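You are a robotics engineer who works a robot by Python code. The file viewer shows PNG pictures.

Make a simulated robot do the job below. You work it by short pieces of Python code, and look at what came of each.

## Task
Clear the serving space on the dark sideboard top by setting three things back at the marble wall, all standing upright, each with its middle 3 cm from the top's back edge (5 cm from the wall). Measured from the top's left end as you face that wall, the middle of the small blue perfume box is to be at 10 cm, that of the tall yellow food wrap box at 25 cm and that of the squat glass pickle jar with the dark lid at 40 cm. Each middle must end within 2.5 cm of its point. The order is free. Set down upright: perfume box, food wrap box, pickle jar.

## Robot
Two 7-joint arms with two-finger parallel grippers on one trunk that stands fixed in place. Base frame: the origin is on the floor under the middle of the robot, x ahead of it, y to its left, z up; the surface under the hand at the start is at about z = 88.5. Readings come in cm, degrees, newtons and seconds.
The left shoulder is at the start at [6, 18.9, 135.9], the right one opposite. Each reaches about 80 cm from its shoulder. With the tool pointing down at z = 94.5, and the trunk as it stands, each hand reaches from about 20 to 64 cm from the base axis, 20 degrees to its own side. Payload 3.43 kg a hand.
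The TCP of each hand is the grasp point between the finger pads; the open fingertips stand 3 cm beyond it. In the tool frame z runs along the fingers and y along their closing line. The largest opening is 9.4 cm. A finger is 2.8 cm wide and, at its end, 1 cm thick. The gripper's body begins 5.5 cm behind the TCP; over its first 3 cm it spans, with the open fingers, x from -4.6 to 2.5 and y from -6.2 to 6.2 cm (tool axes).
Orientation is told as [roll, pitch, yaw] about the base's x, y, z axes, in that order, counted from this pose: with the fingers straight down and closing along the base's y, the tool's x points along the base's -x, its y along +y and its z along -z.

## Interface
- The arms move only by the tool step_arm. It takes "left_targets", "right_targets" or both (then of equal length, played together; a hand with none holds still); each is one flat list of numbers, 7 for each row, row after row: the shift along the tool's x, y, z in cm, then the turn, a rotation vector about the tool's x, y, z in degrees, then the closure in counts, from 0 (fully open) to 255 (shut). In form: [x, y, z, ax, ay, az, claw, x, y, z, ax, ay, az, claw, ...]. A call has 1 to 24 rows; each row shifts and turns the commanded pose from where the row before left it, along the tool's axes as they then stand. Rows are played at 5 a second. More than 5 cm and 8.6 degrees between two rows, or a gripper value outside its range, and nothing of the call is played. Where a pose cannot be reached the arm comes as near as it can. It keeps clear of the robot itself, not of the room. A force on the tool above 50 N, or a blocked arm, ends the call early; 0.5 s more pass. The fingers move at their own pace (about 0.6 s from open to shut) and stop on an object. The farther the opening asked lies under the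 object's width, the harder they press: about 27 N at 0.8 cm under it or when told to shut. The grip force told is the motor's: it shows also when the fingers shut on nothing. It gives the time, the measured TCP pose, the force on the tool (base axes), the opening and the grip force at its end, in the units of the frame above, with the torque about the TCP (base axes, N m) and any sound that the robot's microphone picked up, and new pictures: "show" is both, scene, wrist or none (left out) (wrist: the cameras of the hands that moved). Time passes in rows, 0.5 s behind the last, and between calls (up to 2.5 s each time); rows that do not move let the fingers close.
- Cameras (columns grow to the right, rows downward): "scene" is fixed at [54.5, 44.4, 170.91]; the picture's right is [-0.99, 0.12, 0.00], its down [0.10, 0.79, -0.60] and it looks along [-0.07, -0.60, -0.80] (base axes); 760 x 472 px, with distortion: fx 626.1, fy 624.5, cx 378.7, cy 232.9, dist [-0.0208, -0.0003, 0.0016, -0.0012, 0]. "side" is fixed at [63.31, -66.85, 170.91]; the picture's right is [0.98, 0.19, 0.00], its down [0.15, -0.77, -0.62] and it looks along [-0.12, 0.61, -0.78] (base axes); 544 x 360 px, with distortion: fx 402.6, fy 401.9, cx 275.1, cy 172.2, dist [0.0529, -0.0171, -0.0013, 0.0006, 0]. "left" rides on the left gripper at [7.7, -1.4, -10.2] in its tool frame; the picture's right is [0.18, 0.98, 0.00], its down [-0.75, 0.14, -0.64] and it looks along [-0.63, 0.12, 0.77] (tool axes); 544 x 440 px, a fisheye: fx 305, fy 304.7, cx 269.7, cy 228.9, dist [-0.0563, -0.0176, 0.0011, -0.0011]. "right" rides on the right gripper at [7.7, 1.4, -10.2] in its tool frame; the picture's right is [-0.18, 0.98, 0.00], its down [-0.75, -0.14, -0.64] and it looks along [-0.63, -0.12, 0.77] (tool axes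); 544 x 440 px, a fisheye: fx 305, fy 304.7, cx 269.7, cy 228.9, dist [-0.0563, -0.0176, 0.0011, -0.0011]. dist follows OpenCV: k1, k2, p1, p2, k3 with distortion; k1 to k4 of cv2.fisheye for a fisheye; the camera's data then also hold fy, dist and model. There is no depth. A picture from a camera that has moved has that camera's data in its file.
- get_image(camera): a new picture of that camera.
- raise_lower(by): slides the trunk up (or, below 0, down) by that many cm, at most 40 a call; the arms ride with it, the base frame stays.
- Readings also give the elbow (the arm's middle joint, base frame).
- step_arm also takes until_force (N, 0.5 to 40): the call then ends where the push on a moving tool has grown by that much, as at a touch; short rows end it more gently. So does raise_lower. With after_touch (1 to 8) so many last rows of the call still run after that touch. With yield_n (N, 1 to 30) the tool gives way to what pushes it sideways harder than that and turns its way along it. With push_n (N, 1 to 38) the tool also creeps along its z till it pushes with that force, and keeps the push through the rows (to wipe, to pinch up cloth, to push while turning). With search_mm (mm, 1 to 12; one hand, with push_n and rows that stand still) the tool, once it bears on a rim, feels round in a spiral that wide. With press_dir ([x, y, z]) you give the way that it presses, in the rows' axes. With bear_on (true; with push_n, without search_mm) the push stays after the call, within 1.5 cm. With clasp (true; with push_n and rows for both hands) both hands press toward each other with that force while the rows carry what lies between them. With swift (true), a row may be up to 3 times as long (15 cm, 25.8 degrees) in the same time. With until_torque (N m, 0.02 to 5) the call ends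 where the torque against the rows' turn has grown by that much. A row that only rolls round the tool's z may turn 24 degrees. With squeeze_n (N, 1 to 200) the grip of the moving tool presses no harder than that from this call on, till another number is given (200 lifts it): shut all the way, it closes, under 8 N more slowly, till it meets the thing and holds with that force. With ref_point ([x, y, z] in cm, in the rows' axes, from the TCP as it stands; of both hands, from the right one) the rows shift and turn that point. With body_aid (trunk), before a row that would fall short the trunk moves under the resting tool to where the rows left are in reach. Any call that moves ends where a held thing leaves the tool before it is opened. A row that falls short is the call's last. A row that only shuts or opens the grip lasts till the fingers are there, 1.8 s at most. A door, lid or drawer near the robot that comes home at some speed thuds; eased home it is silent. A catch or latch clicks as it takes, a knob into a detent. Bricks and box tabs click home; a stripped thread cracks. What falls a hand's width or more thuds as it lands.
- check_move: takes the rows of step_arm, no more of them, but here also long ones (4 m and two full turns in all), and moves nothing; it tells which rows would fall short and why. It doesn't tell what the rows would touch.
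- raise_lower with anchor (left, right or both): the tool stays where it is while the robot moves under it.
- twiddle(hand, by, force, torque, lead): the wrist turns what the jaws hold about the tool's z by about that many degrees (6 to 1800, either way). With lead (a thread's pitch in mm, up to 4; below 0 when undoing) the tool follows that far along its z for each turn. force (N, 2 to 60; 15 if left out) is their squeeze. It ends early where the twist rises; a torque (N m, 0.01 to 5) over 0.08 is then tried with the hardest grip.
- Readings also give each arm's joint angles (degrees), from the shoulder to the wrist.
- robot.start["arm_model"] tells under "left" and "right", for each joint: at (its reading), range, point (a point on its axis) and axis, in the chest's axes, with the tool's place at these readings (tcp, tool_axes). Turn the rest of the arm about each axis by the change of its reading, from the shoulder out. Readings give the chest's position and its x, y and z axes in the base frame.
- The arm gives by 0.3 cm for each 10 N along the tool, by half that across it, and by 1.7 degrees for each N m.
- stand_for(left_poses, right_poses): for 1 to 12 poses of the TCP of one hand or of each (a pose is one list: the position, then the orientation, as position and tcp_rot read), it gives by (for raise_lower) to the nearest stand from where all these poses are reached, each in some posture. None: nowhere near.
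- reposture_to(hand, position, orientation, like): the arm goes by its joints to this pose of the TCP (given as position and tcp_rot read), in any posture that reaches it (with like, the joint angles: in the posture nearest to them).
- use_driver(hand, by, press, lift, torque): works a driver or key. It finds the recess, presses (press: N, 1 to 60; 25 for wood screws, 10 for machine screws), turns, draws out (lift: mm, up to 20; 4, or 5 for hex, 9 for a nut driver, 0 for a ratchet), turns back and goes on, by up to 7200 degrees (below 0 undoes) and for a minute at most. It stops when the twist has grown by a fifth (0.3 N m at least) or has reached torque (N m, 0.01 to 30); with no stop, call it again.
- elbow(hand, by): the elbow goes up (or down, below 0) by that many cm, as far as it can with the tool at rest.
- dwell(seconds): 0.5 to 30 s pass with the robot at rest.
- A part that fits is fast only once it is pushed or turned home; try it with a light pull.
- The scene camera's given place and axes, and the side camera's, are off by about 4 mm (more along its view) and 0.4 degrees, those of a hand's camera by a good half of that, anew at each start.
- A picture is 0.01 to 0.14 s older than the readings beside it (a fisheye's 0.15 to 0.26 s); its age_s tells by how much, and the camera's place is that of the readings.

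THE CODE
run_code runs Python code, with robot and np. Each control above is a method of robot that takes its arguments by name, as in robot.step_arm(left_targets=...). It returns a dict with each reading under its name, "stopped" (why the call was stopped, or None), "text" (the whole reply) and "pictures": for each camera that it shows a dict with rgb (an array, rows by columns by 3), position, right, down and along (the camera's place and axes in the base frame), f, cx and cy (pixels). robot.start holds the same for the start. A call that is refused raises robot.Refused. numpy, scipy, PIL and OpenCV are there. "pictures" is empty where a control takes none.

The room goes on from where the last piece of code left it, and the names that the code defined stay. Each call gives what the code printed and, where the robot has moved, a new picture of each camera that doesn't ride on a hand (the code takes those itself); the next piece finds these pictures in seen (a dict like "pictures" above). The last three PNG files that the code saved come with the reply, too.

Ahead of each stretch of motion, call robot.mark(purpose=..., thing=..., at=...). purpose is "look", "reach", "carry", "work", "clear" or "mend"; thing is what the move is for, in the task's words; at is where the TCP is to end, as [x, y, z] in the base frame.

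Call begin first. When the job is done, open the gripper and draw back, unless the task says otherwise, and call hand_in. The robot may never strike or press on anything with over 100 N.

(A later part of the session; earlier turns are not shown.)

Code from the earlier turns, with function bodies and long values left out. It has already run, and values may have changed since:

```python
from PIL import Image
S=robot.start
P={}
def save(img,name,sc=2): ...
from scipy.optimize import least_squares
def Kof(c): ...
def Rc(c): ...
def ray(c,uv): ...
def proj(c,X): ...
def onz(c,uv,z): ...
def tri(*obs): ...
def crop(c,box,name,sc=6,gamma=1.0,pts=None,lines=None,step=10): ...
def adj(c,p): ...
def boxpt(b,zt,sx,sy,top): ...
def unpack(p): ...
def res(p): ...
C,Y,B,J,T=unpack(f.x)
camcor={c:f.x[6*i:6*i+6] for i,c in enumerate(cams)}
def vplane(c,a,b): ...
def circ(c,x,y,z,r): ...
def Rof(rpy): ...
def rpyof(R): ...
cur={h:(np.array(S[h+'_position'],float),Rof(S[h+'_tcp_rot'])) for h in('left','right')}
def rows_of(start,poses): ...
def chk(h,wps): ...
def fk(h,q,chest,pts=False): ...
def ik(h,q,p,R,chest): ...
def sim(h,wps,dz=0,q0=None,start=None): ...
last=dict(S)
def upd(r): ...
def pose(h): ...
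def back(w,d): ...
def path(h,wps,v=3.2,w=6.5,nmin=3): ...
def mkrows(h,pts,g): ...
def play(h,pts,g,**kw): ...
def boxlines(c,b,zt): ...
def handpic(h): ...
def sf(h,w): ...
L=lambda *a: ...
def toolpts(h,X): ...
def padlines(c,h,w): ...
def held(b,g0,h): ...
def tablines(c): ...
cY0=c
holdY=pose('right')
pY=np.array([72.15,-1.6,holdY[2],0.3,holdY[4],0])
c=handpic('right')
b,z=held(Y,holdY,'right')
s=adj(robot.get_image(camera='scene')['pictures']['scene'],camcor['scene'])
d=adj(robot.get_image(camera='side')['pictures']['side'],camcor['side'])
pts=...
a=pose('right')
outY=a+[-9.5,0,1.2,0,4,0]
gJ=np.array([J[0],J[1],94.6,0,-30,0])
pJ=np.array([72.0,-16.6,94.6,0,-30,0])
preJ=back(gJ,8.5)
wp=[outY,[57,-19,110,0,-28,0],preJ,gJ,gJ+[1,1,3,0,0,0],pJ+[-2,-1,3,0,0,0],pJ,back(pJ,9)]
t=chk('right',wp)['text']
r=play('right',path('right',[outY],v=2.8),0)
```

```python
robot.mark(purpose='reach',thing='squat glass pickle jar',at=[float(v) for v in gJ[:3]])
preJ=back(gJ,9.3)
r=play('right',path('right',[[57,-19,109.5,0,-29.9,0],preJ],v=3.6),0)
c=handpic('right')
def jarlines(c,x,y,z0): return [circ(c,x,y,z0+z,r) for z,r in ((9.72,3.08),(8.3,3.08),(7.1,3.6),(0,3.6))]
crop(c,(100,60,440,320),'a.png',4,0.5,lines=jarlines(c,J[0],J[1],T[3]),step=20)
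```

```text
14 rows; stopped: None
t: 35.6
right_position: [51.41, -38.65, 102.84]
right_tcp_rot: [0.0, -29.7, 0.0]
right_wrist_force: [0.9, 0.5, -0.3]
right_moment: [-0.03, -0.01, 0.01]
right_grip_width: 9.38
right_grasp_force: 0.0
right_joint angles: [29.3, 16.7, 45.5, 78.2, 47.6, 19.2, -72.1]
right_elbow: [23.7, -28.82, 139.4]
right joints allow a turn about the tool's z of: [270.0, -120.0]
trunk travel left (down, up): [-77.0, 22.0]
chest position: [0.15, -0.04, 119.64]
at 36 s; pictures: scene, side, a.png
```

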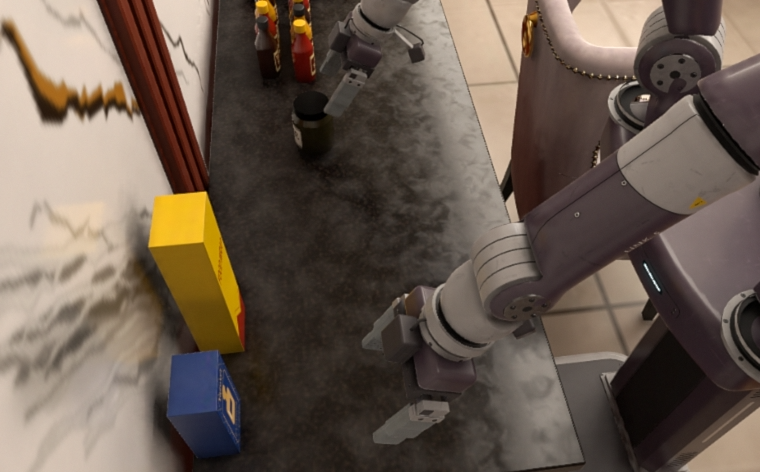

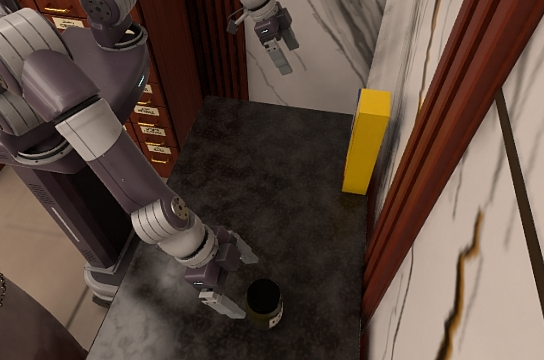

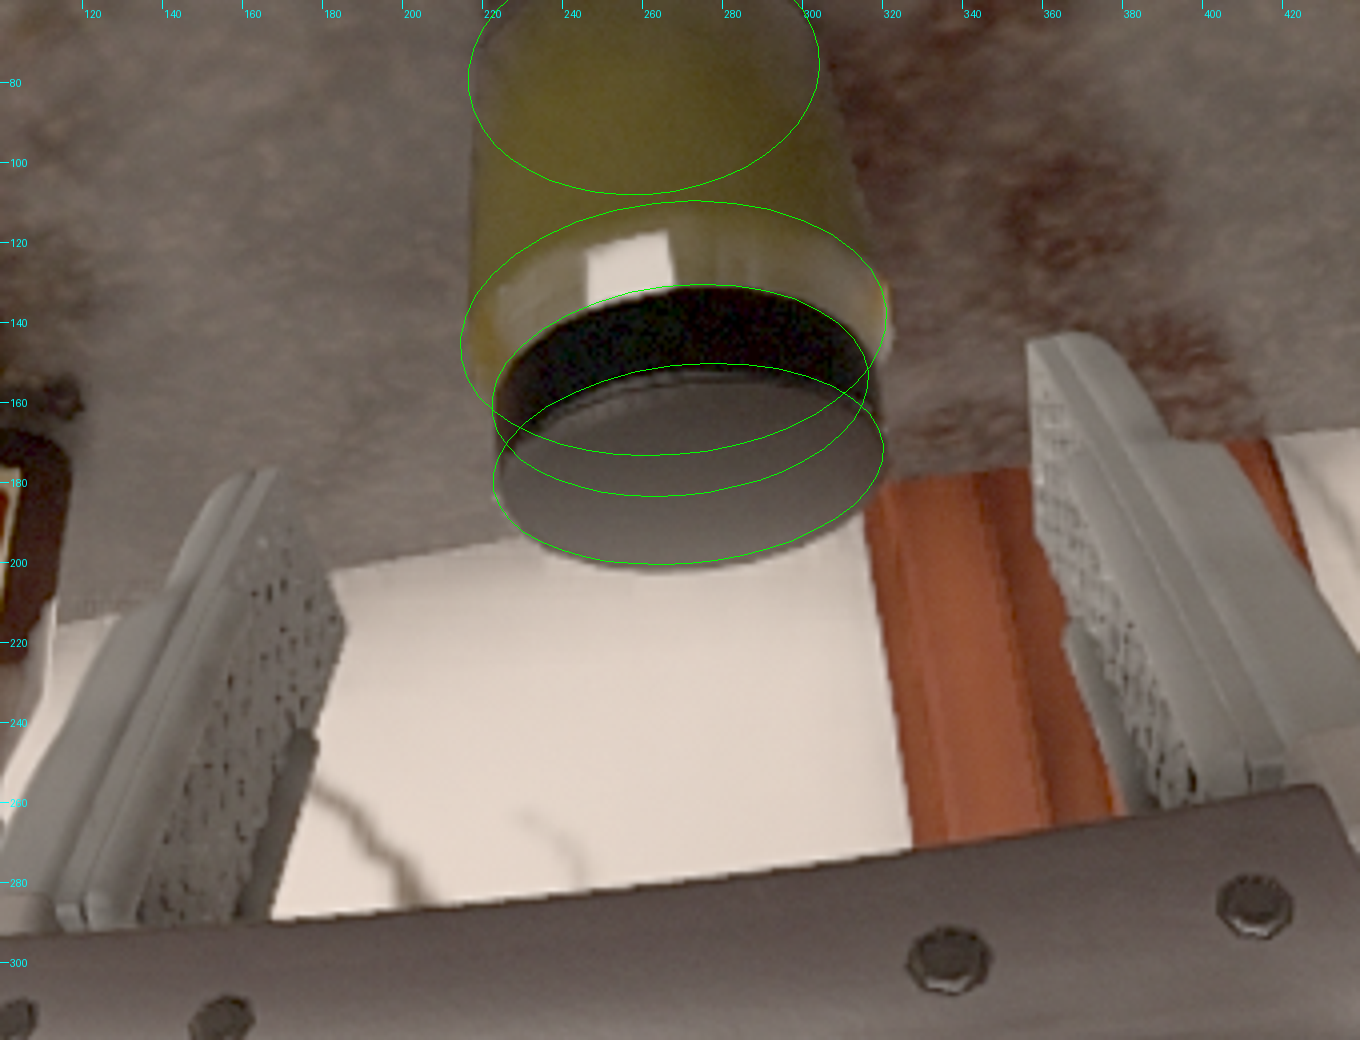

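```python
J[:2]+=[0.08,0.05];gJ[:2]=J[:2];gJ[2]=94.65
pts=path('right',[gJ],v=2.2)
pts=np.vstack([pts,gJ,gJ,gJ,gJ]);g=[0]*(len(pts)-3)+[255]*3
r=play('right',pts,g,squeeze_n=22)
c=handpic('right');cJ0=c
crop(c,(0,0,544,440),'a.png',2,0.6,lines=jarlines(c,J[0],J[1],T[3]),step=40)
```

```text
11 rows; stopped: None
t: 39.4
right_position: [56.18, -38.63, 94.5]
right_tcp_rot: [0.1, -30.1, 0.1]
right_wrist_force: [-0.6, 0.1, -1.2]
right_mean force: [-0.05, 0.33, 0.0]
right_moment: [0.02, 0.0, 0.01]
right_grip_width: 7.38
right_grasp_force: 21.5
right_joint angles: [26.5, 33.9, 47.7, 61.0, 53.3, 16.4, -75.6]
right_elbow: [28.68, -30.14, 132.0]
right joints allow a turn about the tool's z of: [280.0, -120.0]
trunk travel left (down, up): [-77.0, 22.0]
chest position: [0.2, -0.06, 119.64]
at 39 s; pictures: scene, side, a.png
```

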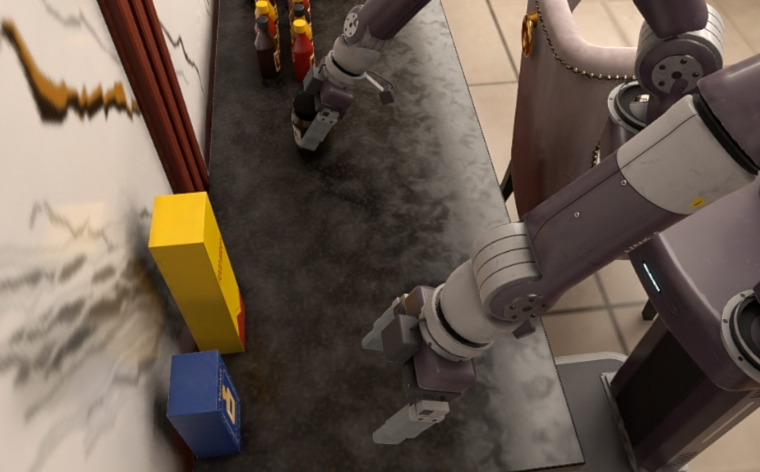

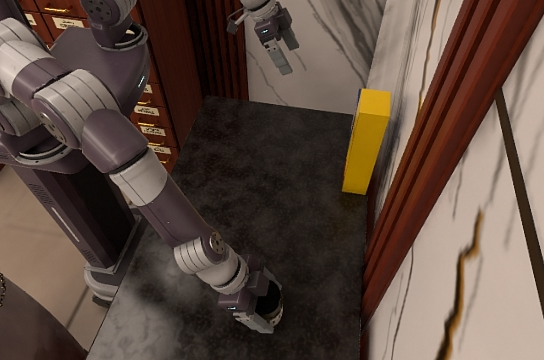

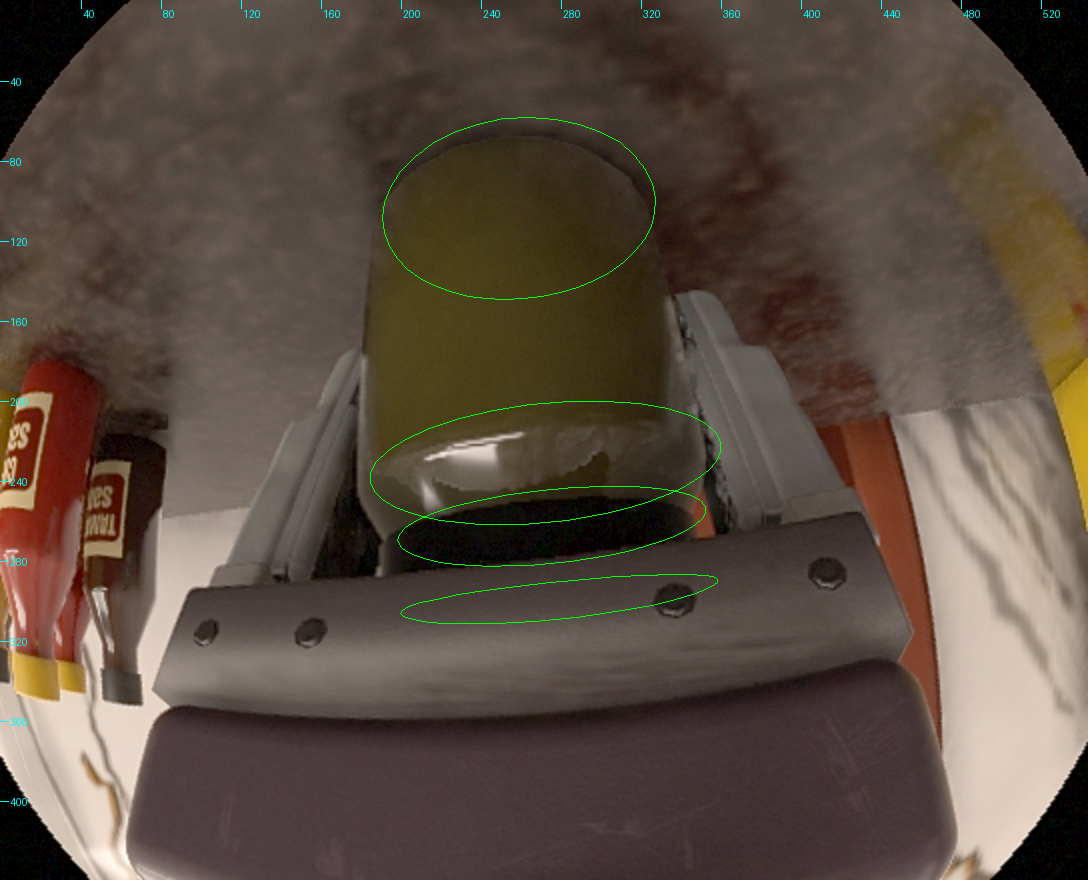

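```python
holdJ=pose('right')
pJ=np.array([71.85,-16.45,holdJ[2],0.1,-30.1,0])
robot.mark(purpose='carry',thing='squat glass pickle jar',at=[float(v) for v in pJ[:3]])
pts=path('right',[holdJ+[0.7,1.2,2.6,0,0,0],[68.5,-18,holdJ[2]+3,0.1,-30.1,0],pJ+[0,0,1.1,0,0,0]],v=2.8)
r=play('right',pts,255)
c=handpic('right')
Image.fromarray(np.hstack([cJ0['rgb'],c['rgb']])).resize((1632,660),Image.LANCZOS).save('a.png')
s=adj(robot.get_image(camera='scene')['pictures']['scene'],camcor['scene']);d=adj(robot.get_image(camera='side')['pictures']['side'],camcor['side'])
p=cur['right'][0]
crop(d,(300,160,420,280),'c.png',7,0.6,lines=jarlines(d,p[0],p[1],T[3]+p[2]-holdJ[2]),step=20)
```

```text
14 rows; stopped: stopped in row 9 (right hand): the held thing left the tool; the commanded pose is now the measured one
t: 42.8
right_position: [64.15, -23.24, 97.59]
right_tcp_rot: [0.0, -30.1, 0.0]
right_wrist_force: [0.6, -0.6, 1.1]
right_moment: [0.02, 0.02, -0.04]
right_grip_width: 0.0
right_grasp_force: 15.4
right_joint angles: [5.2, 52.0, 9.2, 79.9, 16.3, 9.2, -20.5]
right_elbow: [34.02, -21.51, 134.06]
right joints allow a turn about the tool's z of: [190.0, -160.0]
trunk travel left (down, up): [-77.0, 22.0]
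chest position: [0.33, -0.09, 119.84]
stopped in row 9 (right hand): the held thing left the tool; the commanded pose is now the measured one
at 43 s; pictures: scene, side, a.png, c.png
```

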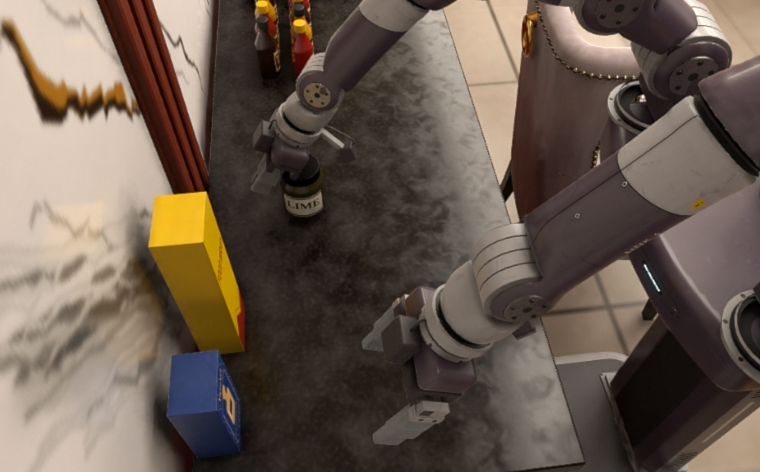

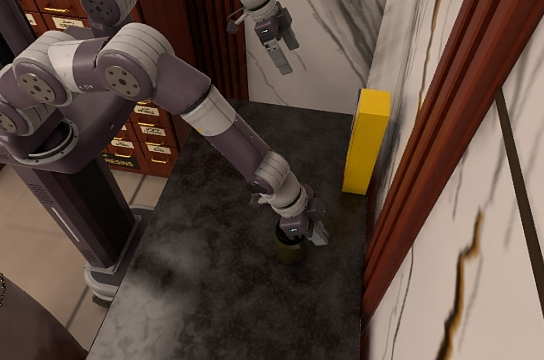

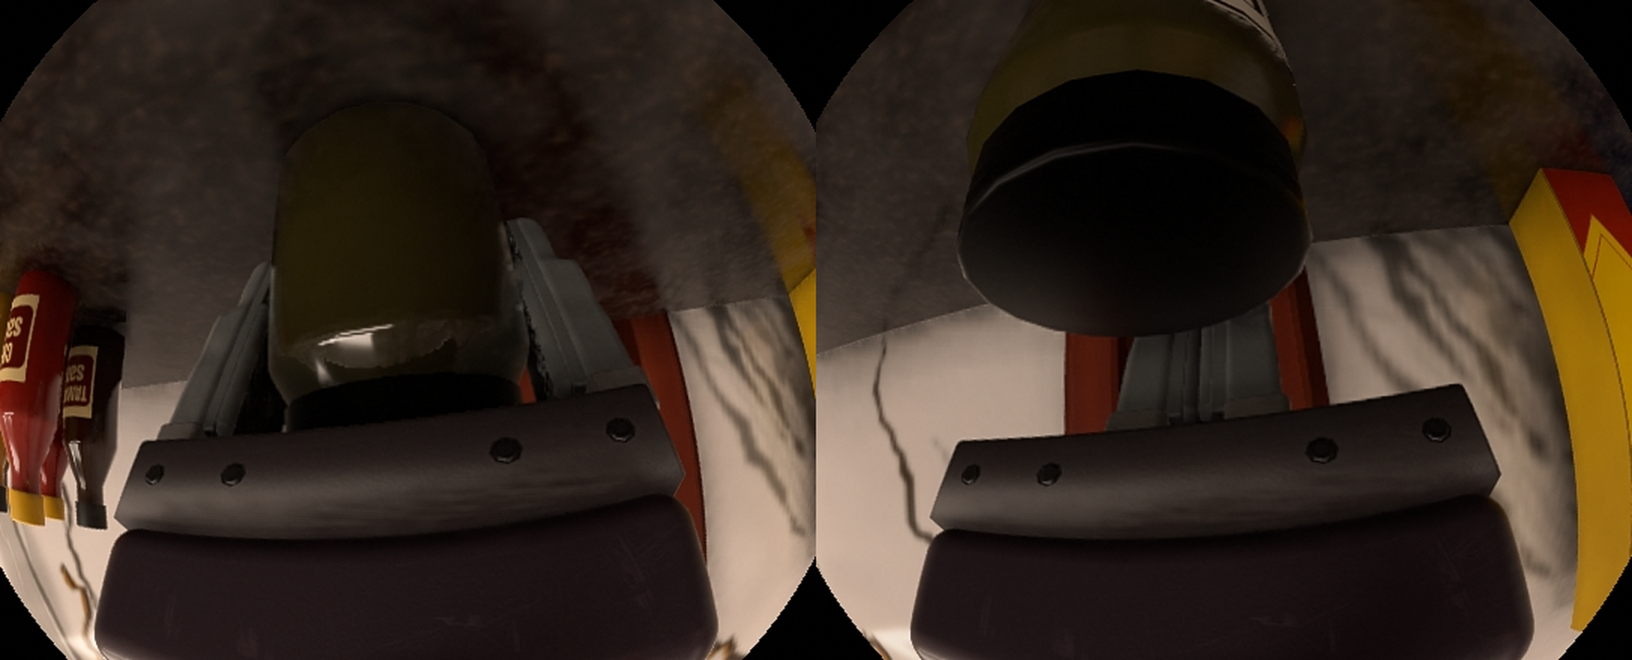

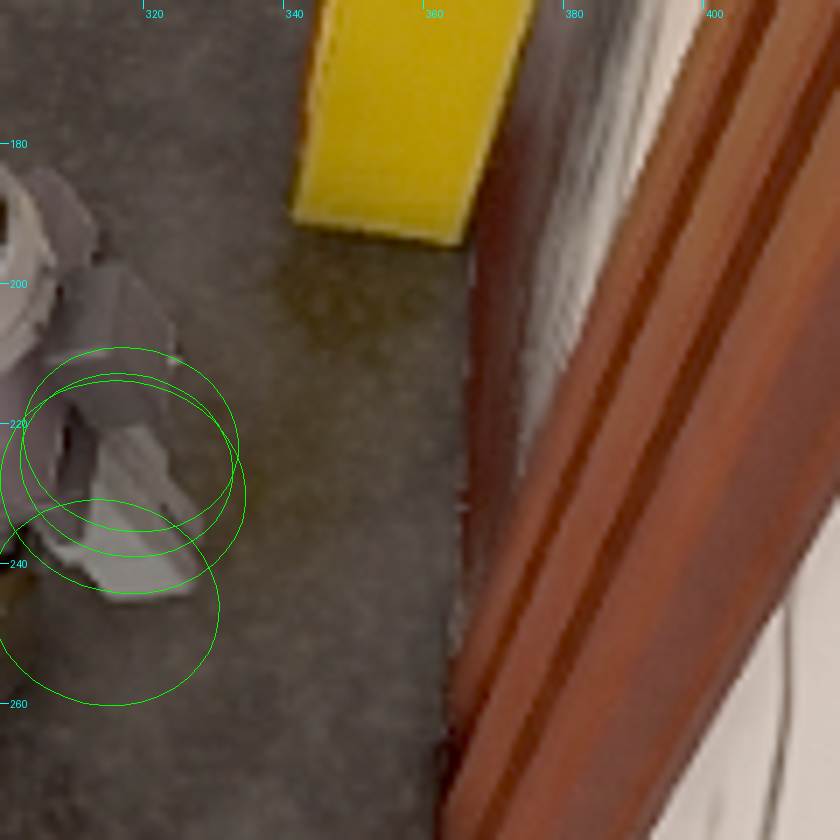

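```python
print(r['text'])
c=handpic('right')
s=adj(robot.get_image(camera='scene')['pictures']['scene'],camcor['scene']);d=adj(robot.get_image(camera='side')['pictures']['side'],camcor['side'])
crop(c,(60,0,380,300),'a.png',4,0.45,step=20)
crop(s,(235,110,365,235),'b.png',8,0.5)
crop(d,(255,185,345,280),'c.png',10,0.5)
```

```text
t: 42.8
left_position: [50.05, 18.93, 110.9]
left_tcp_rot: [0.2, -28.2, -0.1]
left_wrist_force: [-0.3, 1.0, 0.2]
left_moment: [0.01, 0.03, -0.02]
left_grip_width: 9.35
left_grasp_force: 0.1
left_joint angles: [0.1, 15.1, 10.8, 115.0, -0.5, 10.7, 0.3]
left_elbow: [20.09, 18.85, 147.9]
right_position: [64.15, -23.24, 97.59]
right_tcp_rot: [0.0, -30.1, 0.0]
right_wrist_force: [0.6, -0.6, 1.1]
right_moment: [0.02, 0.02, -0.04]
right_grip_width: 0.0
right_grasp_force: 15.4
right_joint angles: [5.2, 52.0, 9.2, 79.9, 16.3, 9.2, -20.5]
right_elbow: [34.02, -21.51, 134.06]
right joints allow a turn about the tool's z of: [190.0, -160.0]
trunk travel left (down, up): [-77.0, 22.0]
chest position: [0.33, -0.09, 119.84]
chest axes: [[1.0, 0.0, -0.0022], [0.0, 1.0, 0.0001], [0.0022, -0.0001, 1.0]]
stopped in row 9 (right hand): the held thing left the tool; the commanded pose is now the measured one
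at 43 s; pictures: a.png, b.png, c.png
```

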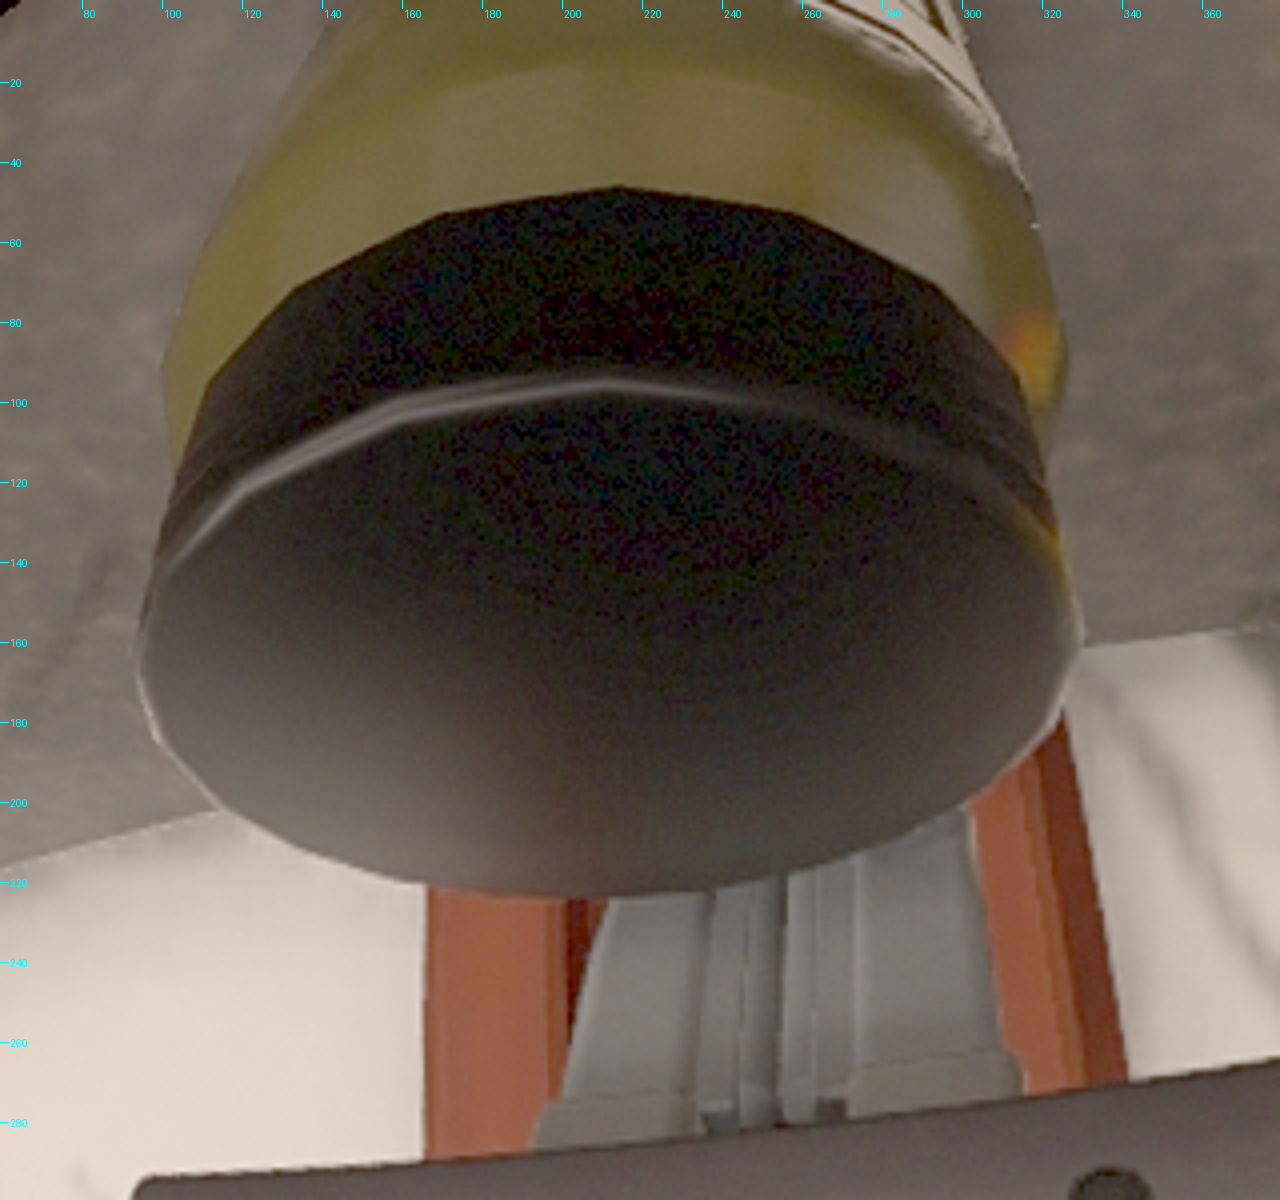

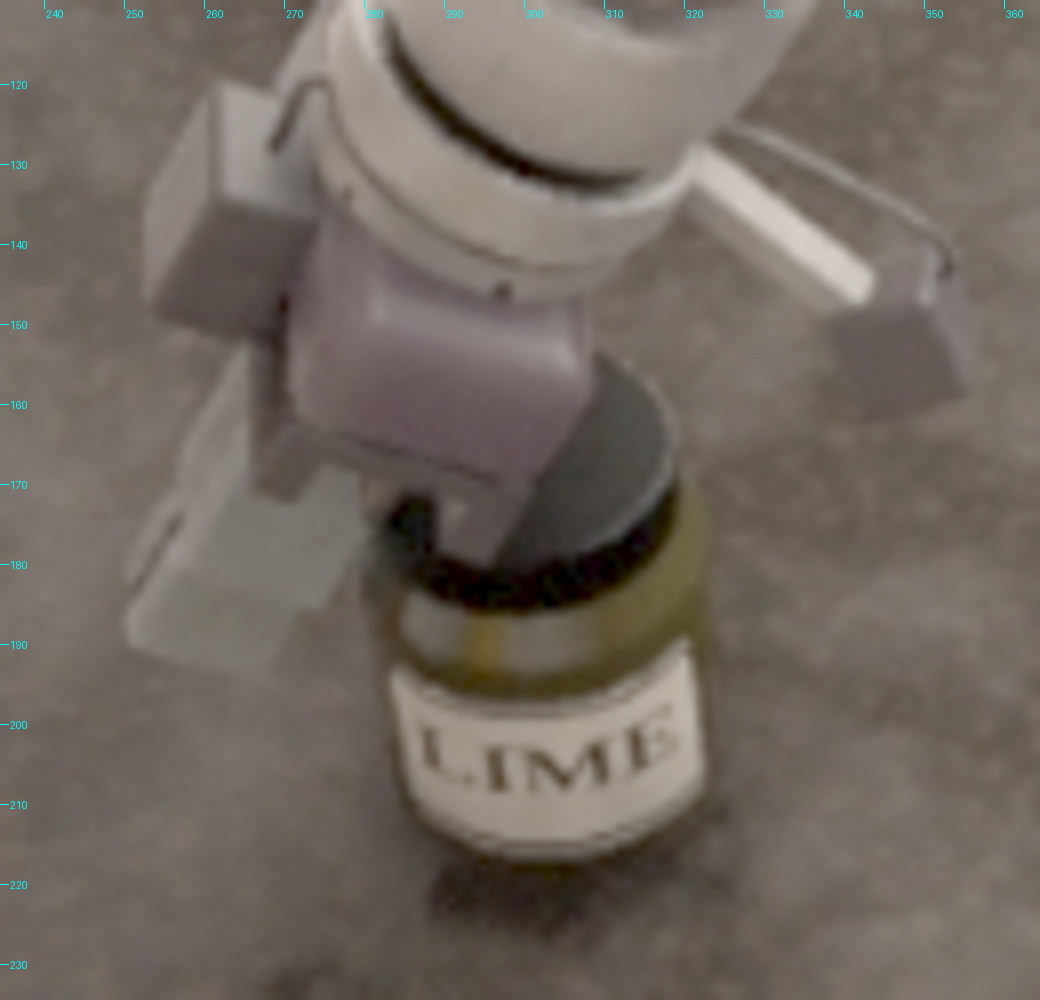

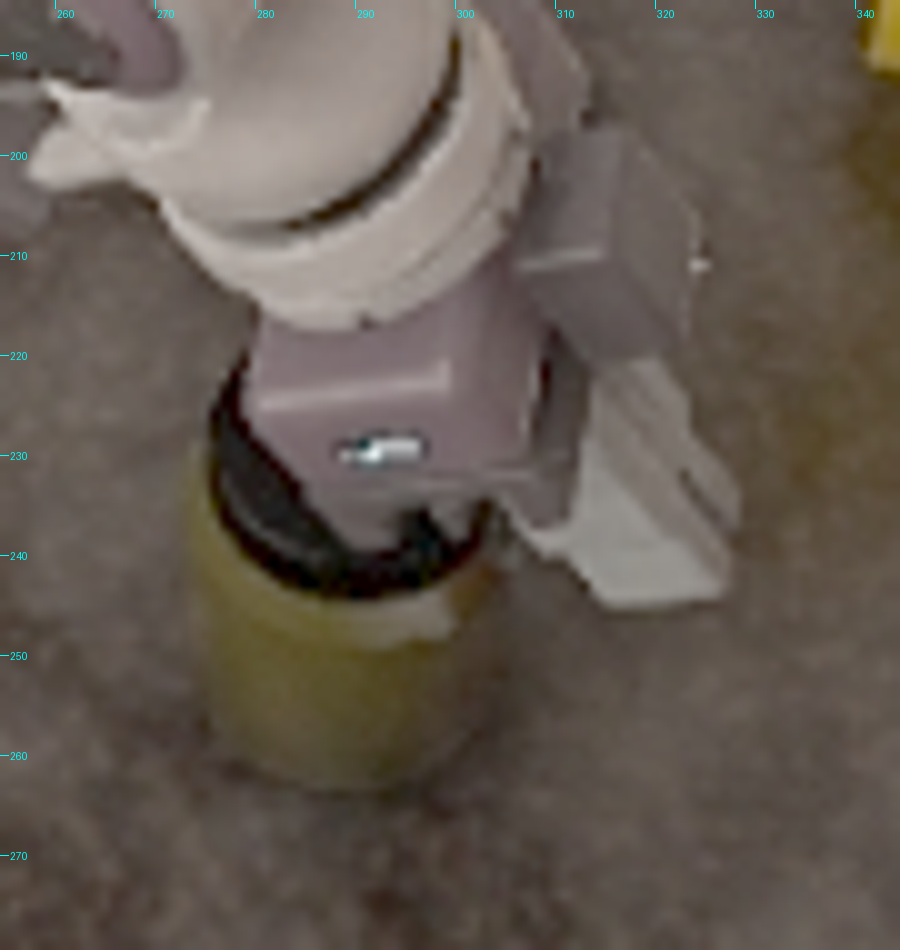

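```python
cv_=lambda L,x0,y0,k:np.array(L,float)/k+[x0-.5,y0-.5]
top_w=cv_([(137,665),(155,742),(220,808),(300,852),(400,882),(510,897),(620,898),(730,886),(830,865),(925,830),(1000,780),(1058,715),(1084,635),(610,378),(400,405),(243,485),(810,405)],60,0,4)
bot_w=cv_([(620,185),(440,215),(297,287),(208,385),(795,212),(935,283),(1020,378)],60,0,4)
top_s=cv_([(600,352),(650,390),(675,450),(650,510),(580,555),(510,566)],235,110,8)
bot_s=cv_([(520,614),(600,595),(440,597),(660,550)],235,110,8)
bot_d=cv_([(350,600),(270,575),(440,575),(222,515)],255,185,10)
base_d=cv_([(340,797),(270,778),(410,785)],255,185,10)
def rim(c,uv,ctr,n):
    D=ray(c,uv);o=np.array(c['position']);X=o+D*(((ctr-o)@n)/(D@n))[:,None];return np.linalg.norm(X-ctr,axis=1)
def rj(p):
    ctr=p[:3];n=np.array([p[3],p[4],1.]);n/=np.linalg.norm(n)
    return np.r_[(rim(c,top_w,ctr,n)-p[5])/.04,(rim(c,bot_w,ctr-p[6]*n,n)-p[5]-.03)/.04,(rim(s,top_s,ctr,n)-p[5])/.15,(rim(s,bot_s,ctr-p[6]*n,n)-p[5])/.15,(rim(d,bot_d,ctr-p[6]*n,n)-p[5])/.15]
f2=least_squares(rj,[58.5,-23.5,98.2,0,0,3.08,1.4]);print(f2.x,np.degrees(f2.x[3:5]),np.std(f2.fun))
J2=f2.x[:3]
crop(s,(235,110,365,235),'b.png',7,0.5,lines=jarlines(s,J2[0],J2[1],T[3]))
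crop(d,(255,185,345,280),'c.png',9,0.5,lines=jarlines(d,J2[0],J2[1],T[3]))
crop(cJ0,(90,50,450,310),'a.png',4,0.45,step=20)
print('lid centre in tool',cur['right'][1].T@(J2-cur['right'][0]),'far rim in tool',cur['right'][1].T@(J2+[3.08,0,0]-cur['right'][0]),'shoulder',cur['right'][1].T@(J2+[3.6,0,-2.5]-cur['right'][0]))
```

```text
[ 58.59 -24.01  98.34   0.     0.01   3.09   1.55] [0.25 0.43] 0.7172747741578521
lid centre in tool [ 4.43 -0.77 -3.44] far rim in tool [ 1.76 -0.77 -1.89] shoulder [ 2.57 -0.77  0.53]
at 43 s; pictures: b.png, c.png, a.png
```

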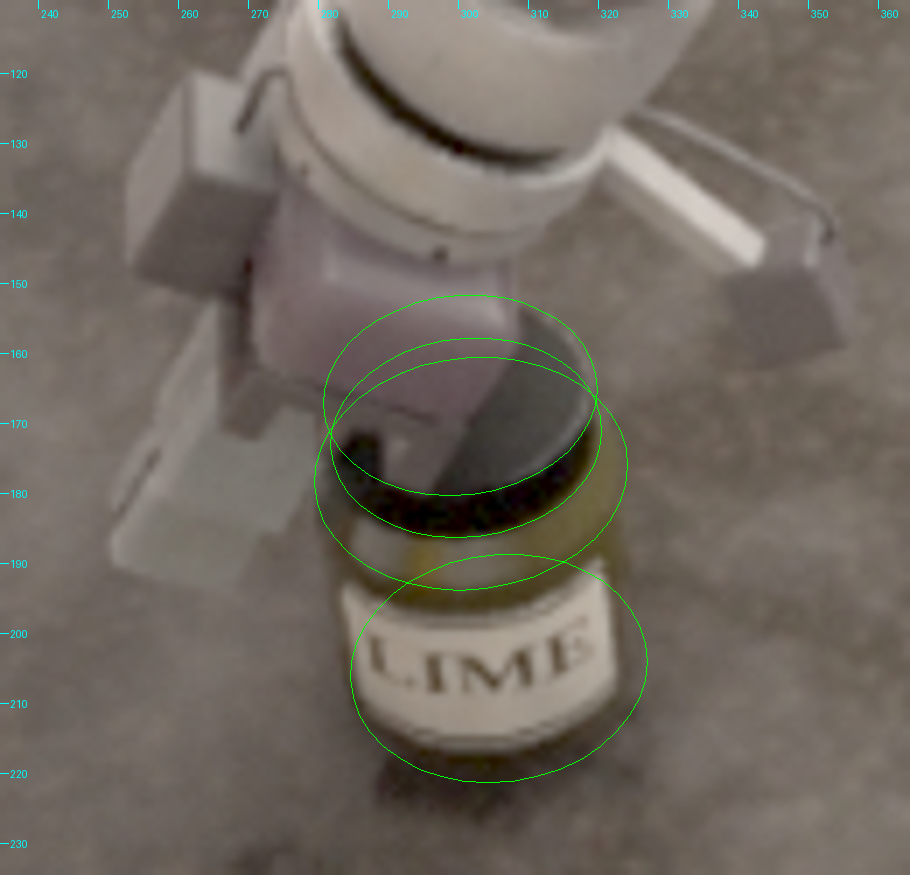

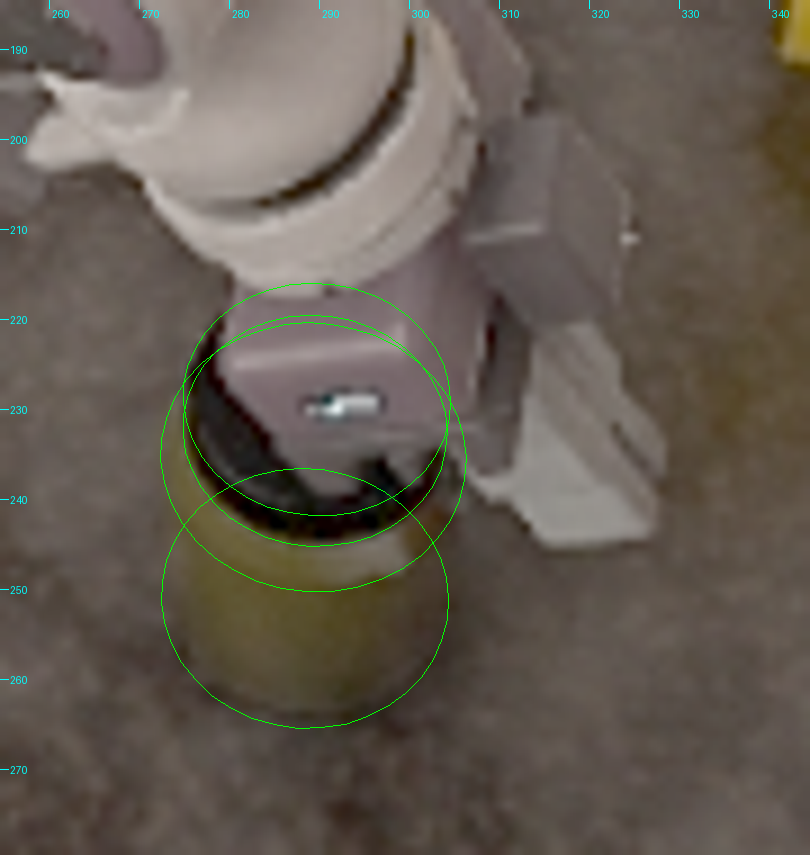

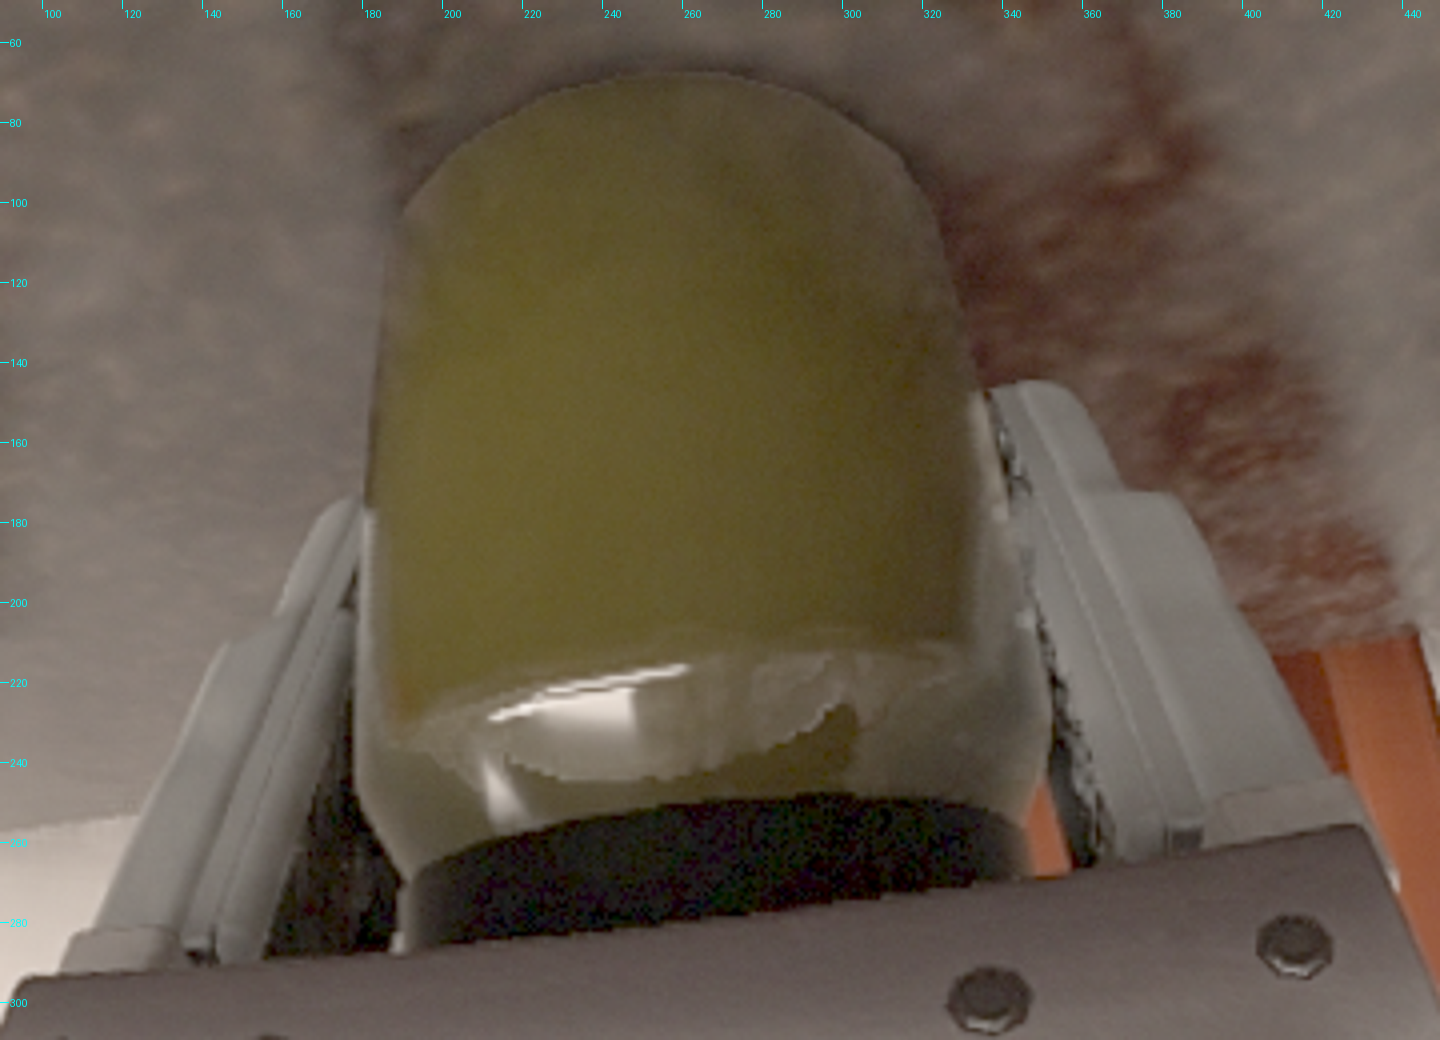

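```python
cShut=c
ims=[]
for cc in (P['right'],cY0,cJ0,cShut):
    crop(cc,(70,130,480,300),'t.png',4,0.45,step=10);ims.append(np.array(Image.open('t.png')))
Image.fromarray(np.vstack(ims[:2])).save('a.png');Image.fromarray(np.vstack(ims[2:])).save('b.png')
import os;os.remove('t.png')
```

```text
at 43 s; pictures: a.png, b.png
```

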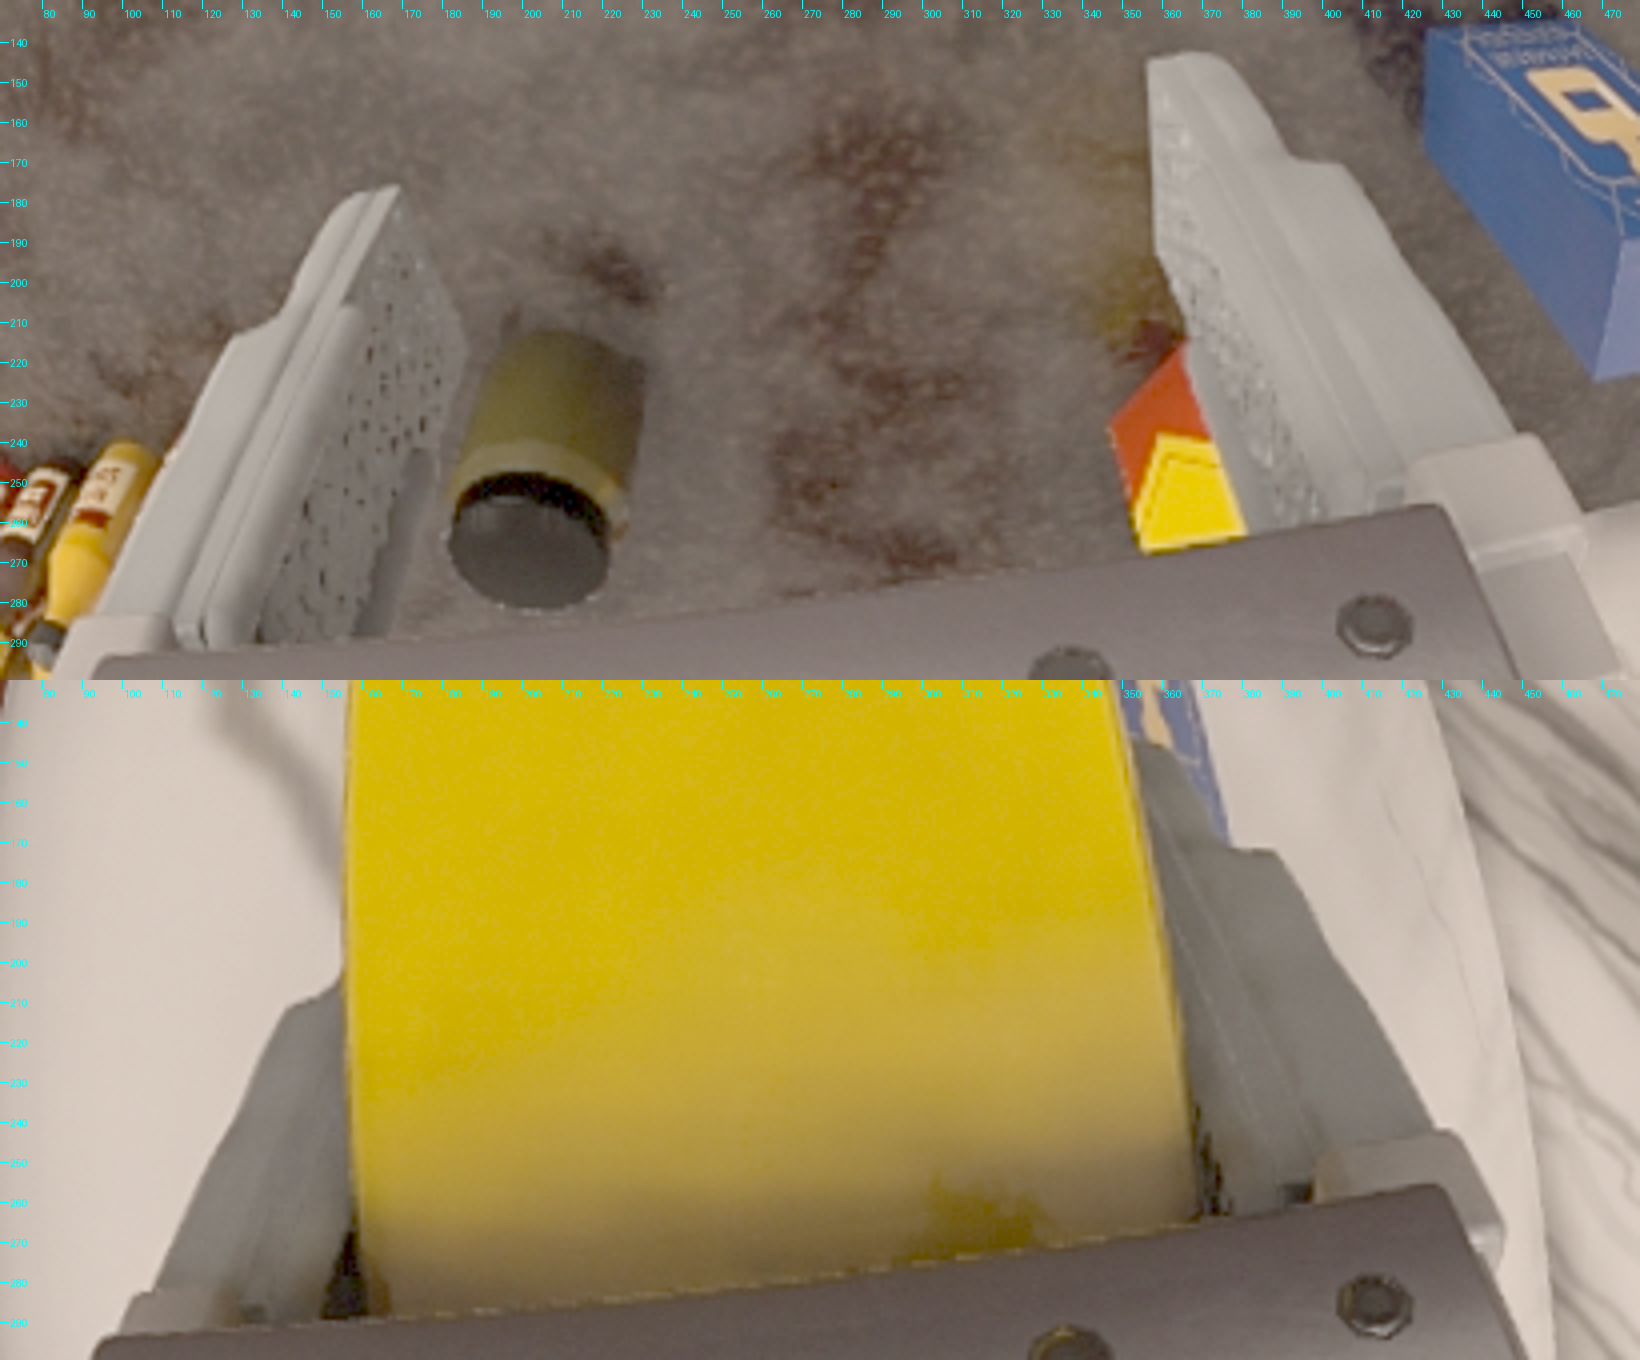

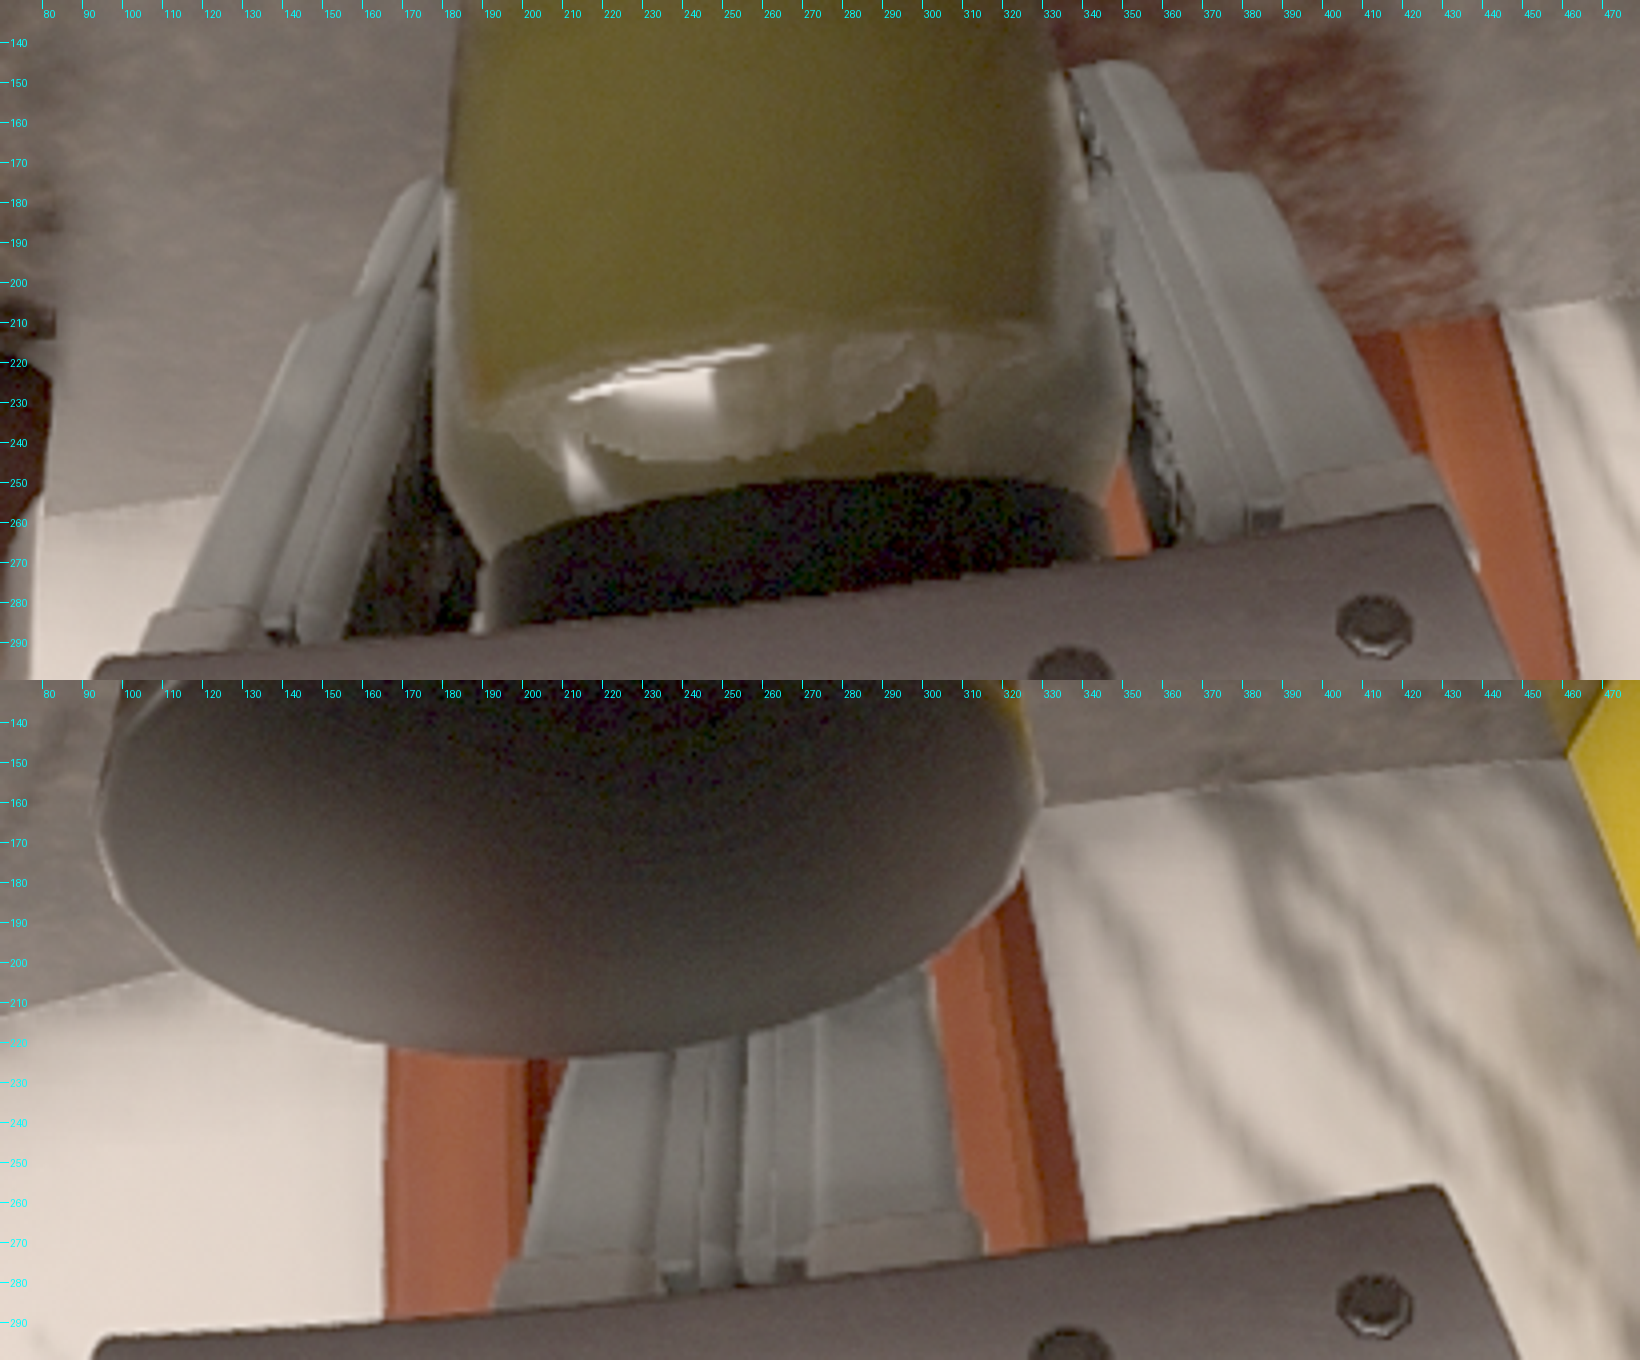

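```python
ct=dict(C['right']);p0r=np.array(S['right_position']);R0r=Rof(S['right_tcp_rot'])
ct['position']=R0r.T@(ct['position']-p0r)
for k in('right','down','along'): ct[k]=R0r.T@ct[k]
def ony(uv,y):
    dd=ray(ct,uv);return ct['position']+dd*(y-ct['position'][1])/dd[1]
for n,uv in(('tip +x',(168.5,176)),('tip -x',(186,216)),('step +x',(158,206)),('step -x',(178,243)),('root +x',(134,289)),('root -x',(166,288))):
    print(n,ony(uv,-4.69),ony(uv,-4.45))
for n,uv in(('tip +x',(356,145)),('tip -x',(358,192)),('step -x',(365.5,216)),('root +x',(398,259)),('root -x',(381,262))):
    print(n,ony(uv,4.69),ony(uv,4.45))
def tri2(a,b,dy):
    c2=dict(ct);c2['position']=ct['position']-[0,dy,0];return tri((ct,a),(c2,b))
print(tri2((116.5,287),(239,278),4.69),tri2((416.5,252),(267,276),-4.69))
l=handpic('left')
crop(l,(90,130,200,280),'a.png',7,0.6);crop(l,(330,160,450,300),'b.png',7,0.6)
crop(s,(350,290,470,460),'c.png',7,0.6)
```

```text
tip +x [ 1.56 -4.69  2.42] [ 1.79 -4.45  1.93]
tip -x [-1.08 -4.69  2.51] [-0.75 -4.45  2.02]
step +x [ 1.26 -4.69  0.25] [ 1.5  -4.45 -0.15]
step -x [-1.17 -4.69  0.44] [-0.83 -4.45  0.03]
root +x [ 0.68 -4.69 -4.03] [ 0.94 -4.45 -4.27]
root -x [-1.3  -4.69 -2.34] [-0.95 -4.45 -2.64]
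tip +x [1.05 4.69 3.35] [1.56 4.45 2.3 ]
tip -x [-1.79  4.69  3.33] [-1.06  4.45  2.28]
step -x [-2.16  4.69  1.65] [-1.4   4.45  0.73]
root +x [-0.26  4.69 -3.28] [ 0.35  4.45 -3.81]
root -x [-2.36  4.69 -1.42] [-1.59  4.45 -2.11]
(array([ 0.92, -5.33, -4.13]), [array([0.1, 0.8]), array([-0.1, -0.9])]) (array([ 0.9 ,  4.91, -4.18]), [array([0.1, 0.6]), array([-0.1, -0.6])])
at 43 s; pictures: a.png, b.png, c.png
```

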